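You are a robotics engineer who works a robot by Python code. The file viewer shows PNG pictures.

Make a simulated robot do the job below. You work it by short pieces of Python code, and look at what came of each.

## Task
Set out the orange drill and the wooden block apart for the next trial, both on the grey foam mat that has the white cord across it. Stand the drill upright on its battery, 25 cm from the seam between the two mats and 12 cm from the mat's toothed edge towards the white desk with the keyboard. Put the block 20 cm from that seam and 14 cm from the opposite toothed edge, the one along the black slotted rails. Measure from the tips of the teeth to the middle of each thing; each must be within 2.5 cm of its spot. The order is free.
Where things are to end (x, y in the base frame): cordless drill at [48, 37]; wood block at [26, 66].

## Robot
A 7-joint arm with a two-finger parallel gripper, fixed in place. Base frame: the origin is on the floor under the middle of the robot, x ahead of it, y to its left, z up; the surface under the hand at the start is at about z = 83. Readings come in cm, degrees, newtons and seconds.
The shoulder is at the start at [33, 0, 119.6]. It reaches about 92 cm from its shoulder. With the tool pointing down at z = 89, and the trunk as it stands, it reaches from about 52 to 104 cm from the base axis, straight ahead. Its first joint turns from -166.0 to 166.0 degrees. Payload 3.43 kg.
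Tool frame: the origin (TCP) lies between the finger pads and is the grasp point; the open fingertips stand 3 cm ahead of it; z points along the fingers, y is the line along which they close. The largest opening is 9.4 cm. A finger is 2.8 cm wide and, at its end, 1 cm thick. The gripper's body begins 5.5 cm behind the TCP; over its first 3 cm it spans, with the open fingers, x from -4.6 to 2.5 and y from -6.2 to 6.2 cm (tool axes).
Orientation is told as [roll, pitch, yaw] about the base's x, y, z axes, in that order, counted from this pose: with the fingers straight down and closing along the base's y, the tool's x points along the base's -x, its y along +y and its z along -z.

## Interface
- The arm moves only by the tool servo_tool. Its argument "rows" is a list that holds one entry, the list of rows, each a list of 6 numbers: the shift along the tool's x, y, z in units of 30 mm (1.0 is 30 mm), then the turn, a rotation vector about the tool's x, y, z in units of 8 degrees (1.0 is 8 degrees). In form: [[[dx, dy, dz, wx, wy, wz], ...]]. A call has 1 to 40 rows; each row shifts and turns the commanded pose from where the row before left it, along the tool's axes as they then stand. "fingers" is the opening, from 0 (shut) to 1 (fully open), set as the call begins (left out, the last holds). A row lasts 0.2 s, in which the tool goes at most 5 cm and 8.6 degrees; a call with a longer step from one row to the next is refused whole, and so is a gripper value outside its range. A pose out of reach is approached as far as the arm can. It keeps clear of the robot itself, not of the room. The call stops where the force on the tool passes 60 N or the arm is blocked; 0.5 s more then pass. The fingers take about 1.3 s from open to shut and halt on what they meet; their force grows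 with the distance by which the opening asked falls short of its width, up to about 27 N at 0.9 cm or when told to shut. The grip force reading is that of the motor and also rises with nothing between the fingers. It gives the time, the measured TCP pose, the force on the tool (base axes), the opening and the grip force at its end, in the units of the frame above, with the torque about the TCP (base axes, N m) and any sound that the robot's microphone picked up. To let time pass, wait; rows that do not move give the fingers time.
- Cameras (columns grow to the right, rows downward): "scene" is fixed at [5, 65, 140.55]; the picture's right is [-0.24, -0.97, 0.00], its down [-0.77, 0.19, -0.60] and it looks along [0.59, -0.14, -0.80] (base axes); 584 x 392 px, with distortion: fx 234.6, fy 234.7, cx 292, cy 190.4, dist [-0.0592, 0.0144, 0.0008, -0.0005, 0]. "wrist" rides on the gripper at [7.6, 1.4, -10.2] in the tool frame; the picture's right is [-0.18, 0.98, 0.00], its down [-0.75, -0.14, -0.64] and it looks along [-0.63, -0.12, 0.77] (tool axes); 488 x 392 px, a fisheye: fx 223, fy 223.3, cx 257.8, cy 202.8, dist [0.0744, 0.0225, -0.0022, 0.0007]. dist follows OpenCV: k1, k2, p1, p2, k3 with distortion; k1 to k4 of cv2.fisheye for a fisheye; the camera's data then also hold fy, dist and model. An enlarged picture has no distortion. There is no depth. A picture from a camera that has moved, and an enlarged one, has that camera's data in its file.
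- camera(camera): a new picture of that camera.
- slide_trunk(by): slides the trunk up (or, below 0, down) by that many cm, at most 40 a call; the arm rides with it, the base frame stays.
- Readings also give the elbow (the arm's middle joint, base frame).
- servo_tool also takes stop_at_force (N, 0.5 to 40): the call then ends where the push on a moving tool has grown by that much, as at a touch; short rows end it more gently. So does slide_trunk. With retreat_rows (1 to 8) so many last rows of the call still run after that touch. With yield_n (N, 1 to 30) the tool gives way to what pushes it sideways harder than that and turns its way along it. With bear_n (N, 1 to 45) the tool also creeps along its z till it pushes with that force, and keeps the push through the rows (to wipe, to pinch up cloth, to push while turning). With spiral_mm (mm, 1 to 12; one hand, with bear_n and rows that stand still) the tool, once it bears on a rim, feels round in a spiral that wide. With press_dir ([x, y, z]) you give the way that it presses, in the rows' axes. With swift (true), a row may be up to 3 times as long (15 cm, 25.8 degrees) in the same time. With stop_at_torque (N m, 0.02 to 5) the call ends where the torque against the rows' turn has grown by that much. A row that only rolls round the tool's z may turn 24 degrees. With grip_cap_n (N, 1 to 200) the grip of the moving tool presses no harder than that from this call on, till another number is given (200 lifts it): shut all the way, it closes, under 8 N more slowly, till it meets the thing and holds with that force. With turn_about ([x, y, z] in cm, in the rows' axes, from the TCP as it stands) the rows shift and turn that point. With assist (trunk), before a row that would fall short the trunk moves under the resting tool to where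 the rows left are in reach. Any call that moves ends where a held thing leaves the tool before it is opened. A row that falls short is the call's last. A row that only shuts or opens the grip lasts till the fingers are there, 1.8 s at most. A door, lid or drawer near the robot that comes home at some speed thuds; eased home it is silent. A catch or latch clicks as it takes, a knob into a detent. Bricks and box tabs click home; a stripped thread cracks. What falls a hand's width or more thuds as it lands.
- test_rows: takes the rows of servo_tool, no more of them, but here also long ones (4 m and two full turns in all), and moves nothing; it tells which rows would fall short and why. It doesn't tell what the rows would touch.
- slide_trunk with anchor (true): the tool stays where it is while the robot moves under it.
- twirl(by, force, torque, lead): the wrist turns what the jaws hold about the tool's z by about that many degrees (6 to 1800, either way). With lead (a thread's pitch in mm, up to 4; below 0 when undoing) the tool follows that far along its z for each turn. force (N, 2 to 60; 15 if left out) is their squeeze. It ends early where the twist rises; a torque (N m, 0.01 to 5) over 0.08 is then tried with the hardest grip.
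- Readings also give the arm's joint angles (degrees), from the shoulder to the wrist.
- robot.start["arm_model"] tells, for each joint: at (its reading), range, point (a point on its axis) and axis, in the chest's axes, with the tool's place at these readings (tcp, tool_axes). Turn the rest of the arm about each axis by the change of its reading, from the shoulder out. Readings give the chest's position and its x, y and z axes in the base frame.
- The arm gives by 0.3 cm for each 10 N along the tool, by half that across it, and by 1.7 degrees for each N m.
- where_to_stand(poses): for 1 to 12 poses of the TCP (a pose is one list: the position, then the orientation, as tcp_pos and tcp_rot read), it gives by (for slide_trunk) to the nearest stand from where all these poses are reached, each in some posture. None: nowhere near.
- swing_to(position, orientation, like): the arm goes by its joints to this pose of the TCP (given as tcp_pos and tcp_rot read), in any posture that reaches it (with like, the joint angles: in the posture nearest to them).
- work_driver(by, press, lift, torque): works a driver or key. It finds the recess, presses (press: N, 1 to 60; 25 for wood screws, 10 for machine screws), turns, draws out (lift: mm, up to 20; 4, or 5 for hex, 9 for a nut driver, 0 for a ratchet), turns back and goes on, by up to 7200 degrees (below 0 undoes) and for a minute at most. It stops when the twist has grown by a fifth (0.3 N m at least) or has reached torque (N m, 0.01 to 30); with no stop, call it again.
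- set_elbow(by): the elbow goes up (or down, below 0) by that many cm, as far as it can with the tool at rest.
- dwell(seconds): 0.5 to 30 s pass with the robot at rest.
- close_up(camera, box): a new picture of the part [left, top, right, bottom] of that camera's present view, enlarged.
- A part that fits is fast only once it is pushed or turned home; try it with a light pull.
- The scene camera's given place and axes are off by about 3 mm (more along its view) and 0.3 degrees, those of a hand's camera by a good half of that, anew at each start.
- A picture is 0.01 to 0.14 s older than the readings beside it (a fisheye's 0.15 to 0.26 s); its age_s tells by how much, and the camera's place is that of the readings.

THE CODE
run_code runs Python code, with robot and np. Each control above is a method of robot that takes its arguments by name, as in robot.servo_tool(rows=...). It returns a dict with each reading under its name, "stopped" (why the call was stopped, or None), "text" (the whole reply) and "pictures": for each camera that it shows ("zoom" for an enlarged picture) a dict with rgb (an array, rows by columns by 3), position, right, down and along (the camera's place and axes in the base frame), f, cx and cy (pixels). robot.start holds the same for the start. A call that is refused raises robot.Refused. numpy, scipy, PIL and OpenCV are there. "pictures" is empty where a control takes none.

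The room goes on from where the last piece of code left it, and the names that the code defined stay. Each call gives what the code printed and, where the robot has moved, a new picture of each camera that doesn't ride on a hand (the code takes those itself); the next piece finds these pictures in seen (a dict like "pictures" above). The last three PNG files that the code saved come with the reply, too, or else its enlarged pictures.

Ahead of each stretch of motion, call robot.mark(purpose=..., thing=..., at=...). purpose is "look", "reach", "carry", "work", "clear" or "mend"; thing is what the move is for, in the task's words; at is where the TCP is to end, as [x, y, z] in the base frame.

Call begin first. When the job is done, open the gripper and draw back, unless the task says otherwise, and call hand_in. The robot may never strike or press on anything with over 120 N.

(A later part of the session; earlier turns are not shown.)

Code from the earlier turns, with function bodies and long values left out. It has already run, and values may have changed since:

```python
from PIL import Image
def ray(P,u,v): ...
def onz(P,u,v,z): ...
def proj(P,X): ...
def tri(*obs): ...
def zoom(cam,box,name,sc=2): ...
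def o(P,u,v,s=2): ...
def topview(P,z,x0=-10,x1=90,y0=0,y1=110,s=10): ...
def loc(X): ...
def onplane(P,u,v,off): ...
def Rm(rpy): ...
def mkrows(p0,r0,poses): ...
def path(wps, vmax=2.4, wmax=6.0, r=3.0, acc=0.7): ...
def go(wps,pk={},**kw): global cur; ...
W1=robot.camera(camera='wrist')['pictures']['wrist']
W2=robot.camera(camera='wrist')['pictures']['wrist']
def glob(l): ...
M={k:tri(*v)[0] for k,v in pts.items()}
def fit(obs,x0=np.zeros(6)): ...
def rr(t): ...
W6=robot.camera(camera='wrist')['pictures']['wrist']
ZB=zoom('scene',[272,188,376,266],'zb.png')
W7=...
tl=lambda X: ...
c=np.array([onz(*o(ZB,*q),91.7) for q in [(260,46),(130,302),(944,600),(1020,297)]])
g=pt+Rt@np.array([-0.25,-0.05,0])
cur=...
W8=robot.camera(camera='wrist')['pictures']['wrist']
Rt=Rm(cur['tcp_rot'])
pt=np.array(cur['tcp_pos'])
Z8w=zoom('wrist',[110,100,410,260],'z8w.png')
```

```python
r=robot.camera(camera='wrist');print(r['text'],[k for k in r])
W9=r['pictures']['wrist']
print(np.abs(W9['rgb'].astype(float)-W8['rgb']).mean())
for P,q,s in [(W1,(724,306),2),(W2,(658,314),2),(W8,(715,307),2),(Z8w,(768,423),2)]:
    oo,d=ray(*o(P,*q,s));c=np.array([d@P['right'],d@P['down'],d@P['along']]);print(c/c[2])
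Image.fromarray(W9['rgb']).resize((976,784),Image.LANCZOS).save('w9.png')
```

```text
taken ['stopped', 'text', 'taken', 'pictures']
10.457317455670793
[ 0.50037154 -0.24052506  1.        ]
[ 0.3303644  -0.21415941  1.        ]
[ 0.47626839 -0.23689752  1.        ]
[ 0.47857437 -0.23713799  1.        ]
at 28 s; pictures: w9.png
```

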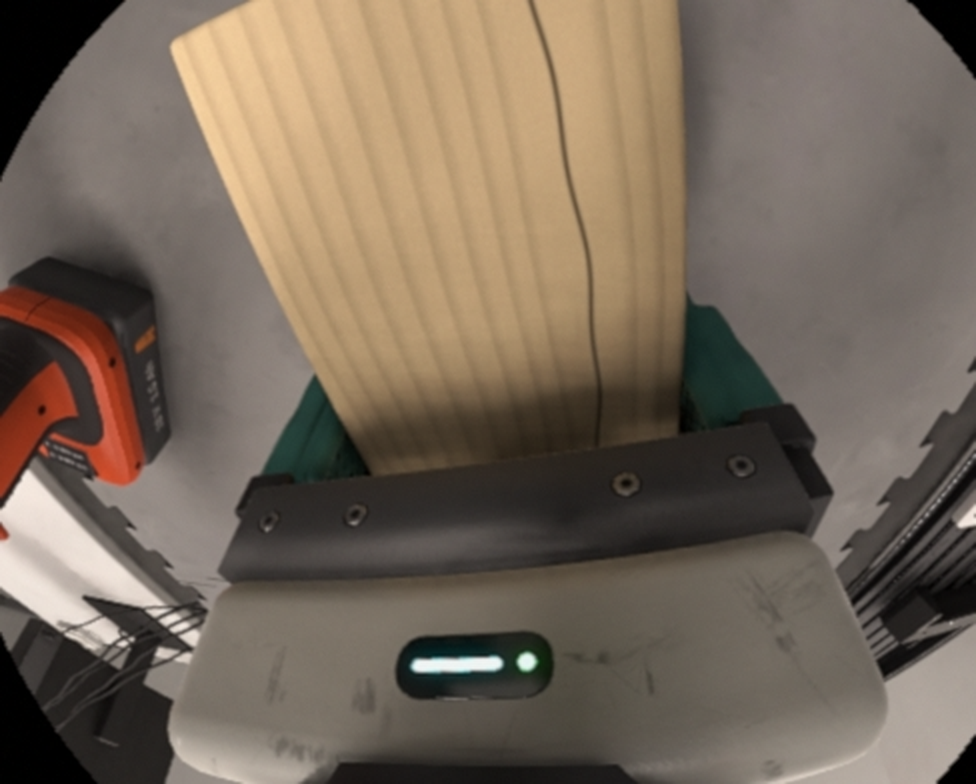

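```python
p=cur['tcp_pos'];zb=p[2]
robot.mark(purpose='carry',thing='wooden block',at=[26.0,66.1,zb])
go([[p[0],p[1],zb+4,0,0,54.3],[26,66.1,zb+4,0,0,54.3],[26,66.1,zb+1.2,0,0,54.3]],pk=dict(vmax=2.0,acc=0.35,r=2.0))
W10=robot.camera(camera='wrist')['pictures']['wrist']
Image.fromarray(W10['rgb']).resize((976,784),Image.LANCZOS).save('w10.png')
Z10=zoom('scene',[200,180,360,310],'z10.png')
```

```text
17 rows; stopped: None
time_s: 31.4
tcp_pos: [26.1, 66.09, 92.07]
tcp_rot: [-0.2, -0.2, 55.0]
wrist_force: [1.4, -12.5, 38.7]
ft_torque: [-0.58, -0.16, 0.56]
finger_gap: 8.55
grasp_force: 23.6
joint angles: [-118.4, 84.7, 93.0, 36.3, -89.6, -83.9, 27.0]
elbow: [18.63, 34.28, 115.94]
joints allow a turn about the tool's z of: [140.0, -200.0]
trunk travel left (down, up): [-39.0, 22.0]
chest position: [32.95, -0.1, 119.54]
chest axes: [[1.0, -0.0003, 0.0002], [0.0003, 1.0, 0.0009], [-0.0002, -0.0009, 1.0]]
at 31 s; pictures: scene, w10.png, z10.png
```

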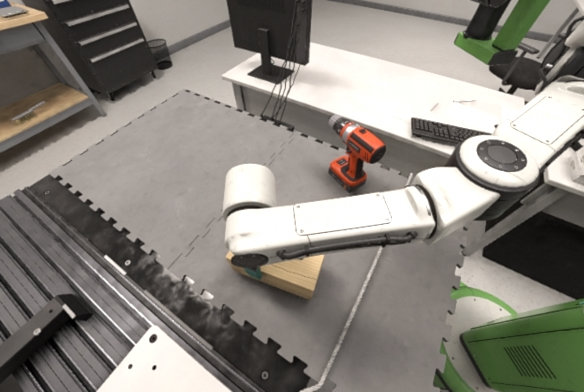

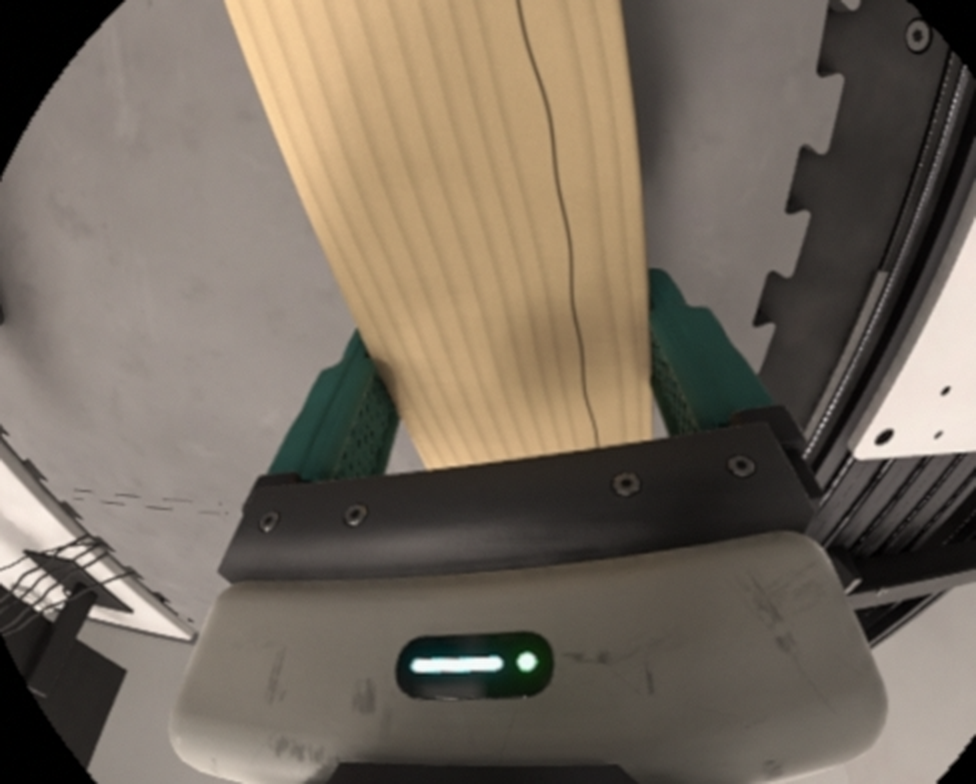

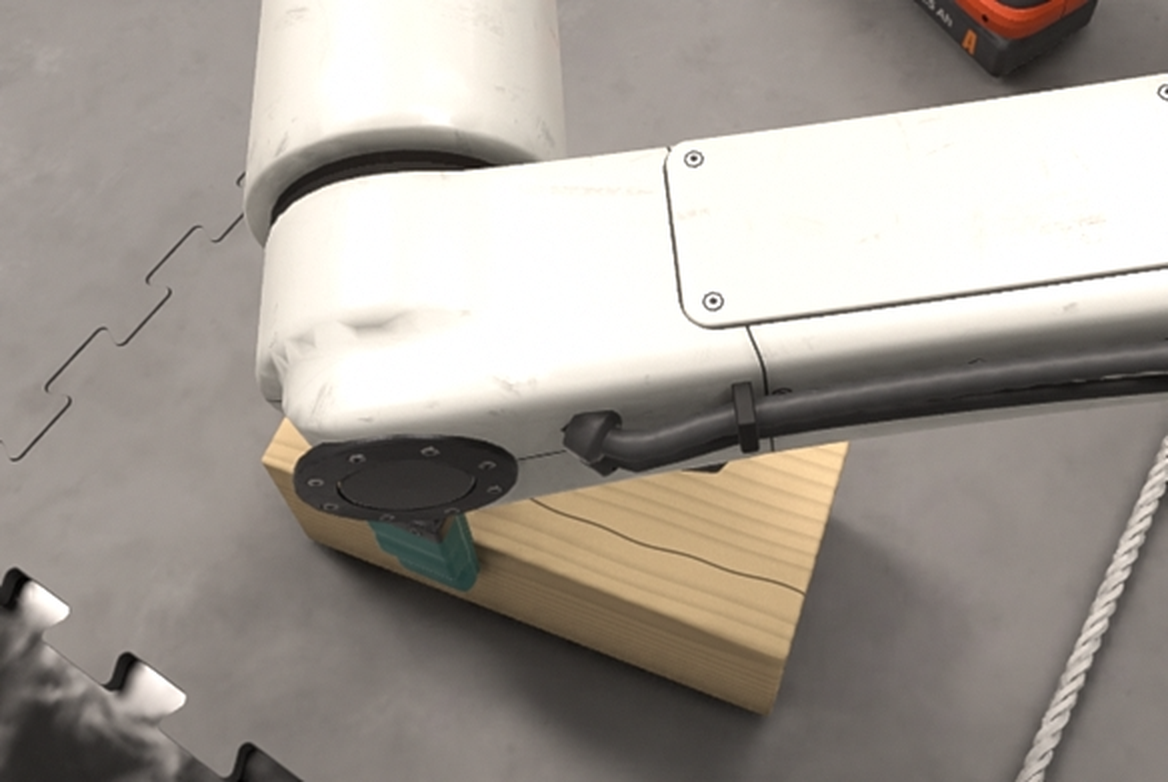

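```python
Rt=Rm(cur['tcp_rot']);pt=np.array(cur['tcp_pos'])
for nm,q,q0,z in [('NL top',(262,461),(130,302),91.7),('NR top',(787,660),(944,600),91.7),('NL bot',(309,538),(145,460),83.2),('NR bot',(769,715),(866,734),83.2),('crack R',(804,593),(967,511),91.7)]:
    A=onz(*o(Z10,*q),z);A0=onz(*o(ZB,*q0),z);print(nm,A.round(2),A0.round(2),(A-A0).round(2),tl(A))
for q in [(224,2),(358,330),(426,468),(622,2),(645,265),(652,436)]: print(q,tl(onz(*o(W10,*q),91.1)))
```

```text
NL top [26.77 74.48 91.7 ] [33.65 61.31 91.7 ] [-6.87 13.17  0.  ] [-7.26  4.26  0.38]
NR top [15.71 57.93 91.7 ] [21.9  45.29 91.7 ] [-6.19 12.64  0.  ] [12.64  3.84  0.31]
NL bot [26.79 74.47 83.2 ] [33.7  61.28 83.2 ] [-6.91 13.19  0.  ] [-7.23  4.27  8.88]
NR bot [15.82 57.96 83.2 ] [21.99 45.23 83.2 ] [-6.17 12.73  0.  ] [12.59  3.78  8.81]
crack R [17.65 56.73 91.7 ] [23.77 43.91 91.7 ] [-6.12 12.83  0.  ] [12.51  1.55  0.32]
(224, 2) [11.22 -4.49  0.95]
(358, 330) [ 2.13 -4.28  0.98]
(426, 468) [-3.98 -4.12  1.  ]
(622, 2) [8.92 4.   0.92]
(645, 265) [2.61 4.05 0.95]
(652, 436) [-3.83  4.25  0.97]
at 31 s; pictures: none, as the robot has not moved
```

```python
r=robot.camera(camera='wrist')['pictures']['wrist'];print(W10['position'],r['position'])
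robot.mark(purpose='mend',thing='wooden block',at=[27.5,68.3,92.0])
cur=robot.servo_tool(rows=[[[0,0,-0.5/3,0,0,0]]*3+[[0]*6]*2])
print(cur['text'])
W11=robot.camera(camera='wrist')['pictures']['wrist']
Image.fromarray(W11['rgb']).resize((976,784),Image.LANCZOS).save('w11.png')
Z11=zoom('scene',[200,180,360,310],'z11.png')
```

```text
[ 20.48  60.75 102.19] [ 20.48  60.75 102.19]
time_s: 32.5
tcp_pos: [26.05, 66.13, 92.07]
tcp_rot: [-0.2, 0.0, 54.8]
wrist_force: [2.5, -5.1, 9.7]
mean force: [2.93, -5.03, 9.48]
ft_torque: [-0.01, 0.1, 0.43]
finger_gap: 8.53
grasp_force: 24.1
joint angles: [-118.6, 84.7, 92.7, 36.6, -89.2, -84.2, 27.1]
elbow: [18.64, 34.12, 115.85]
joints allow a turn about the tool's z of: [140.0, -200.0]
trunk travel left (down, up): [-39.0, 22.0]
chest position: [32.97, -0.05, 119.43]
chest axes: [[1.0, 0.0002, 0.0], [-0.0002, 1.0, 0.0001], [0.0, -0.0001, 1.0]]
at 33 s; pictures: scene, w11.png, z11.png
```

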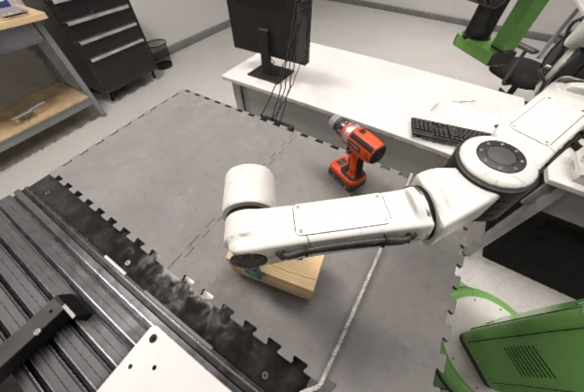

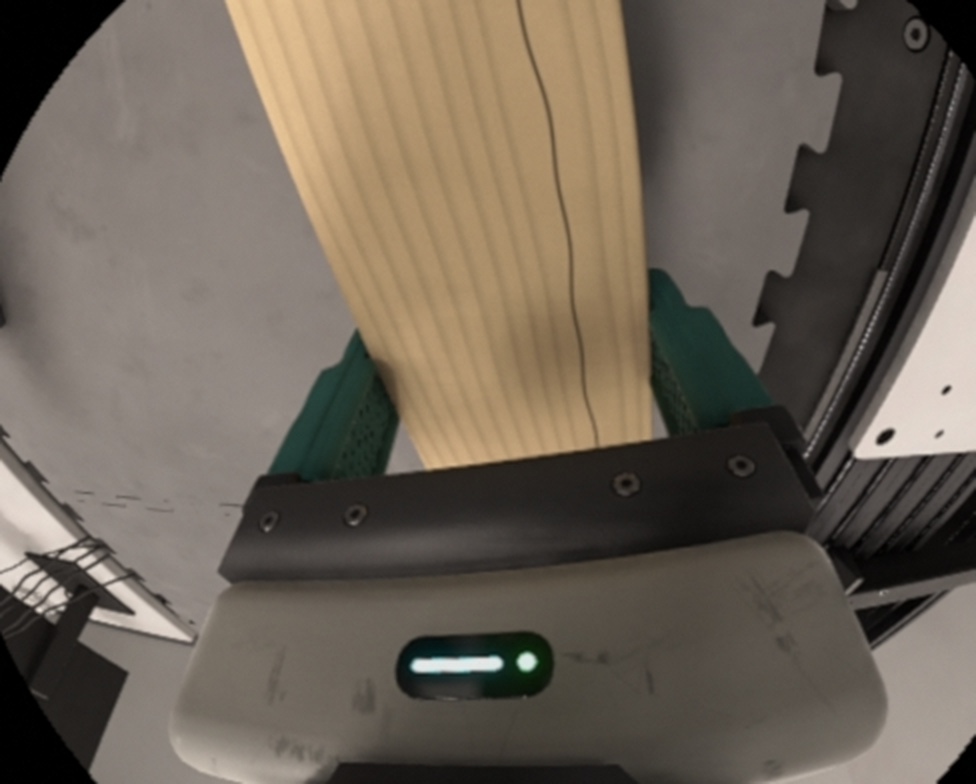

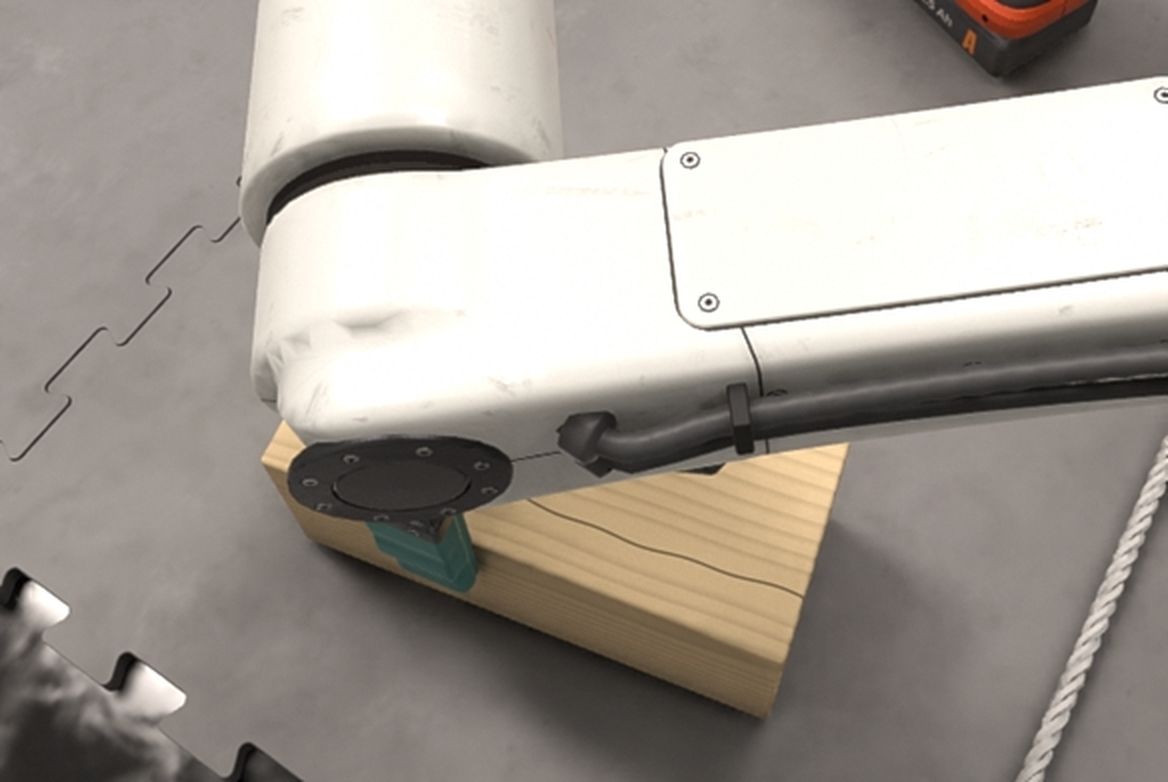

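```python
Rt=Rm([0,0,54.3]);dv=Rt.T@np.array([1.47,2.2,0])
fr=[0.06,0.14,0.2,0.2,0.2,0.14,0.06]
rows=[[0,0,-0.5/3,0,0,0]]+[[dv[0]*k/3,dv[1]*k/3,0,0,0,0] for k in fr]+[[0]*6]*2
cur=robot.servo_tool(rows=[[[float(x) for x in r] for r in rows]],stop_at_force=25)
print(cur['stopped'],cur['text'])
W12=robot.camera(camera='wrist')['pictures']['wrist']
Image.fromarray(W12['rgb']).resize((976,784),Image.LANCZOS).save('w12.png')
Z12=zoom('scene',[200,180,360,310],'z12.png')
```

```text
None time_s: 34.7
tcp_pos: [27.34, 68.27, 91.92]
tcp_rot: [-0.1, -0.1, 54.1]
wrist_force: [-0.6, -2.1, 0.0]
mean force: [-0.54, -1.01, -0.06]
ft_torque: [0.08, -0.05, -0.03]
finger_gap: 8.49
grasp_force: 22.7
joint angles: [-111.2, 84.4, 91.4, 23.8, -89.1, -84.4, 33.3]
elbow: [23.01, 35.75, 115.77]
joints allow a turn about the tool's z of: [140.0, -200.0]
trunk travel left (down, up): [-39.0, 22.0]
chest position: [32.98, -0.03, 119.44]
chest axes: [[1.0, 0.0, 0.0], [0.0, 1.0, -0.0002], [0.0, 0.0002, 1.0]]
at 35 s; pictures: scene, w12.png, z12.png
```

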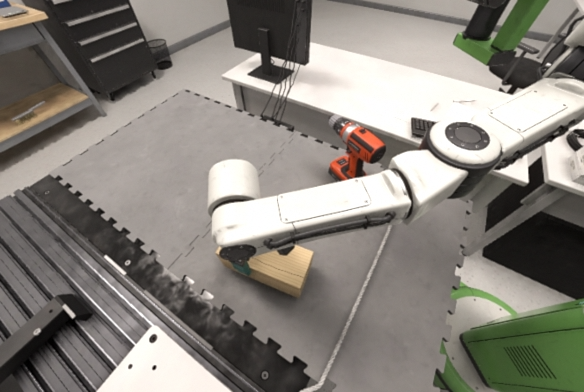

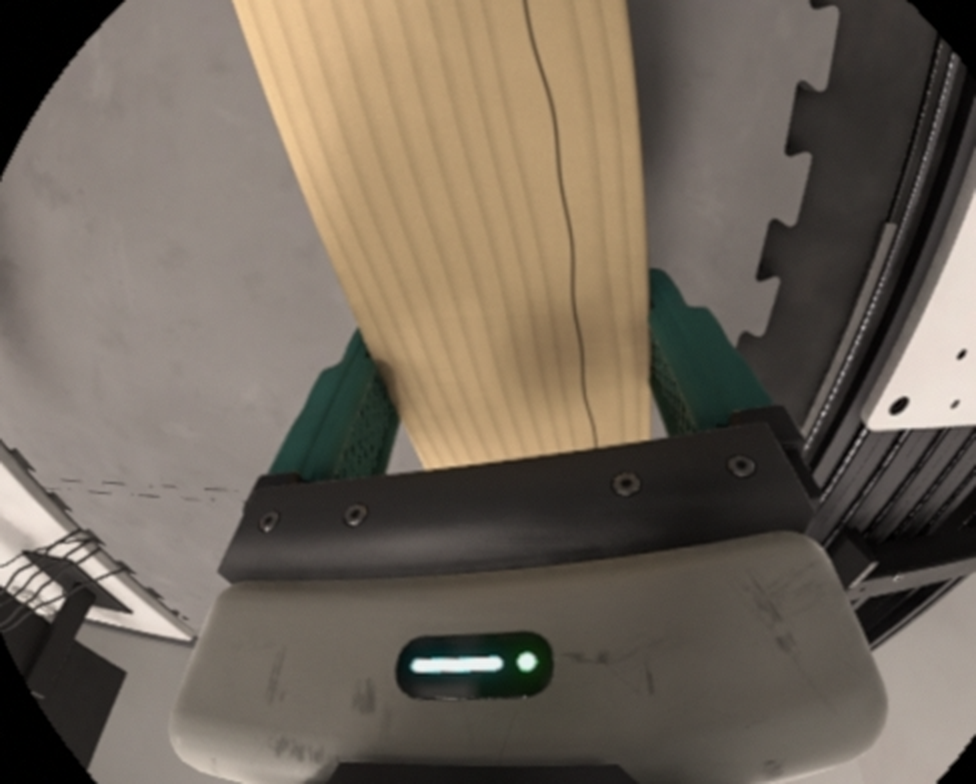

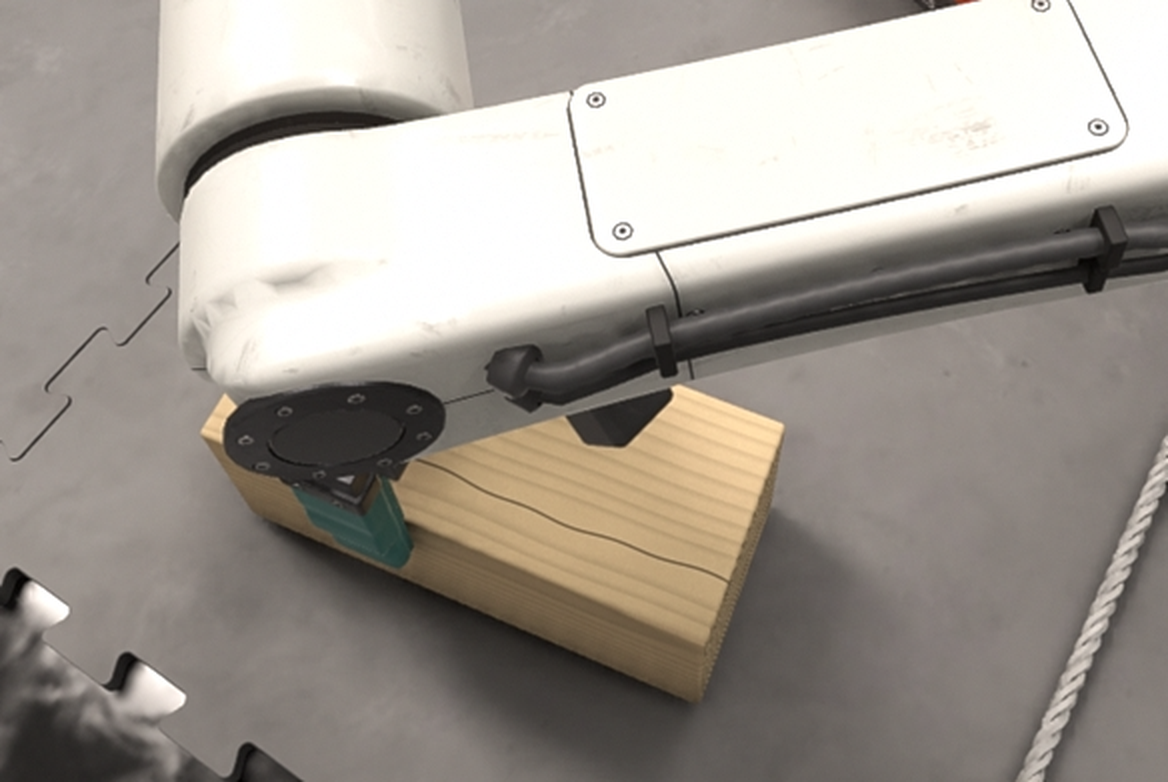

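```python
c=(onz(*o(Z12,201,431),91.7)+onz(*o(Z12,785,425),91.7))/2;print(c)
if np.linalg.norm(c[:2]-[26,66])<1:
    p=cur['tcp_pos']
    robot.mark(purpose='clear',thing='wooden block',at=[28.0,65.0,110.0])
    cur=robot.servo_tool(rows=[[[0]*6]],fingers=1);print(cur['finger_gap'],cur['wrist_force'])
    if cur['finger_gap']>9.3:
        go([[p[0],p[1],100,0,0,54.1],[28,65,110,0,0,54.1]],pk=dict(vmax=2.8,acc=0.6,r=3))
        W13=robot.camera(camera='wrist')['pictures']['wrist']
        Image.fromarray(W13['rgb']).resize((976,784),Image.LANCZOS).save('w13.png')
        Z13=zoom('scene',[200,180,360,310],'z13.png')
        Z14=zoom('scene',[305,105,395,200],'z14.png')
```

```text
[26.02522683 66.09776099 91.7       ]
9.38 [0.5, 0.1, 0.2]
12 rows; stopped: None
time_s: 38.2
tcp_pos: [28.12, 64.67, 110.07]
tcp_rot: [0.2, 0.0, 54.1]
wrist_force: [0.4, -0.6, -0.7]
ft_torque: [0.03, -0.02, -0.01]
finger_gap: 9.38
grasp_force: 0.1
joint angles: [-119.6, 99.5, 88.3, 42.0, -94.9, -98.1, 23.0]
elbow: [18.42, 33.61, 125.64]
joints allow a turn about the tool's z of: [150.0, -190.0]
trunk travel left (down, up): [-39.0, 22.0]
chest position: [33.06, 0.15, 119.34]
chest axes: [[1.0, 0.0, 0.0], [0.0, 1.0, -0.0002], [0.0, 0.0002, 1.0]]
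at 38 s; pictures: scene, w13.png, z13.png, z14.png
```

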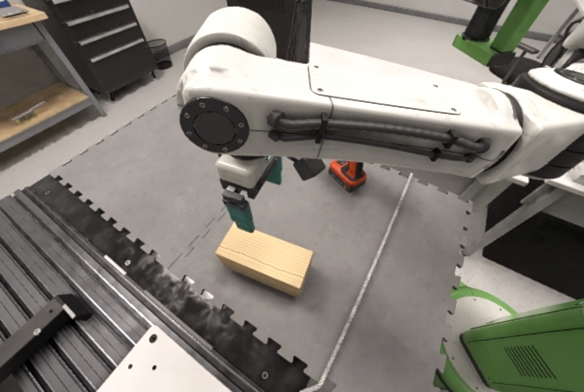

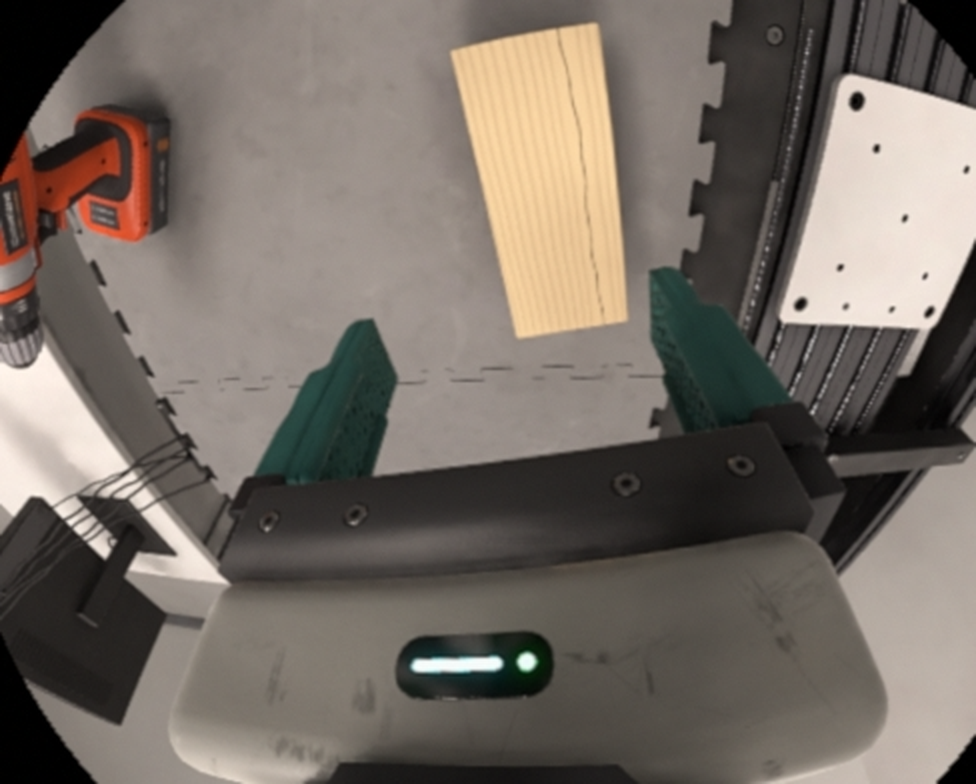

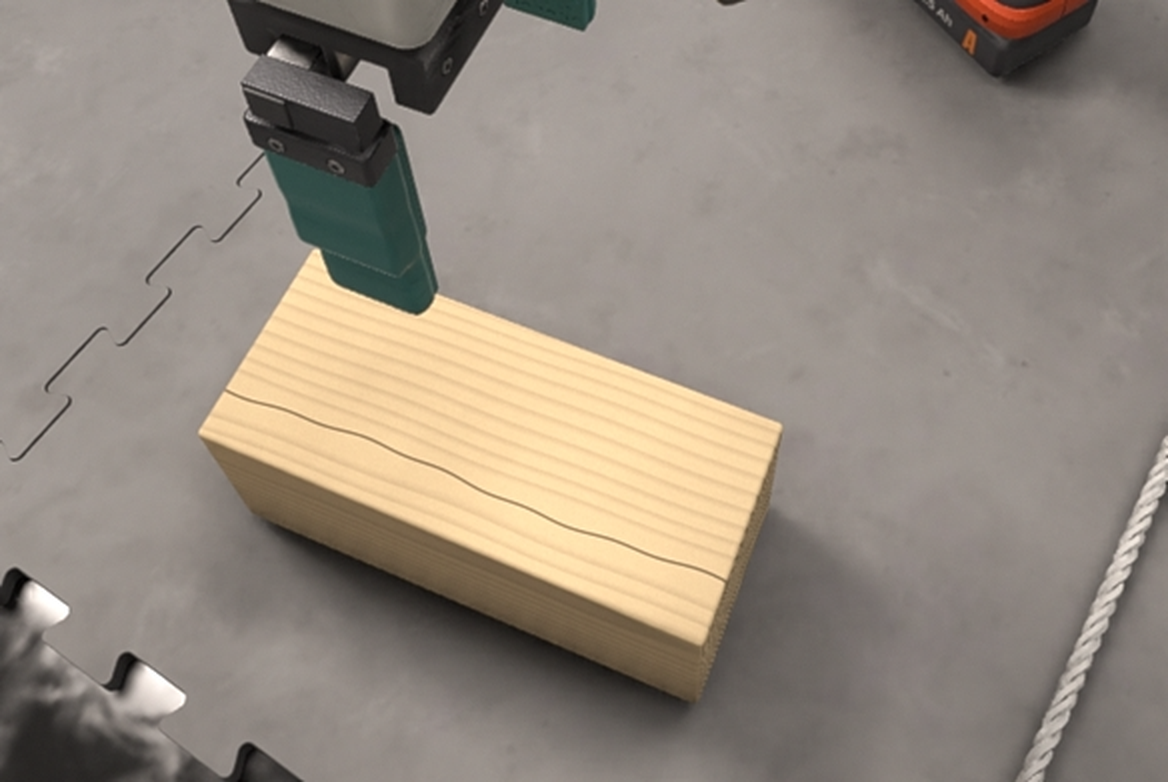

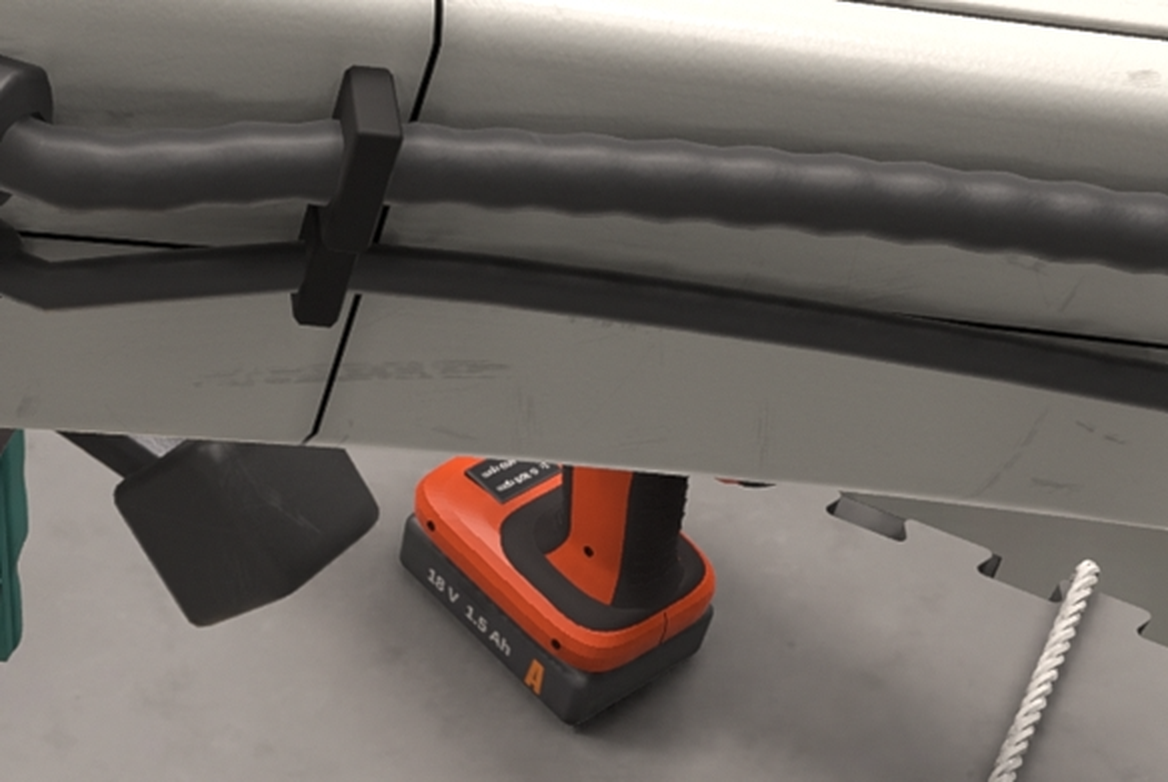

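```python
cb=np.mean([tri(o(Z13,*a_),o(W13,*b_))[0] for a_,b_ in [((199,433),(628,321)),((782,426),(451,51)),((703,648),(598,23)),((315,249),(518,338))]],0)
sh=onz(*o(Z14,588,551),M['screw'][2]-8.5)-M['screw']
print(tri(o(Z14,588,551),o(W7,224,486,3),o(W13,103,161)),M['screw']+sh)
def meas(p):
    u,v=(110-p[1])*10,(90-p[0])*10
    return dict(xy=np.round(p[:2],1),seam=round((u+v-795)/14.14,1),desk=round((485-(u-v))/14.14,1),rails=round((u-v+398)/14.14,1))
print('block',meas(cb));print('battery middle',meas(glob([7.25,0,0])+sh));print('drill outline middle',meas(glob([8.35,0,0])+sh))
```

```text
(array([45.46, 37.31, 88.98]), [0.29, 0.33, 0.08]) [44.86355873 37.67087999 90.12      ]
block {'xy': array([25.9, 66.1]), 'seam': np.float64(20.1), 'desk': np.float64(48.6), 'rails': np.float64(13.9)}
battery middle {'xy': array([47.6, 37. ]), 'seam': np.float64(25.4), 'desk': np.float64(12.6), 'rails': np.float64(49.8)}
drill outline middle {'xy': array([48.7, 37.4]), 'seam': np.float64(24.3), 'desk': np.float64(12.2), 'rails': np.float64(50.2)}
at 38 s; pictures: none, as the robot has not moved
```

Request:
hand_in()

```text
Handed in.
```

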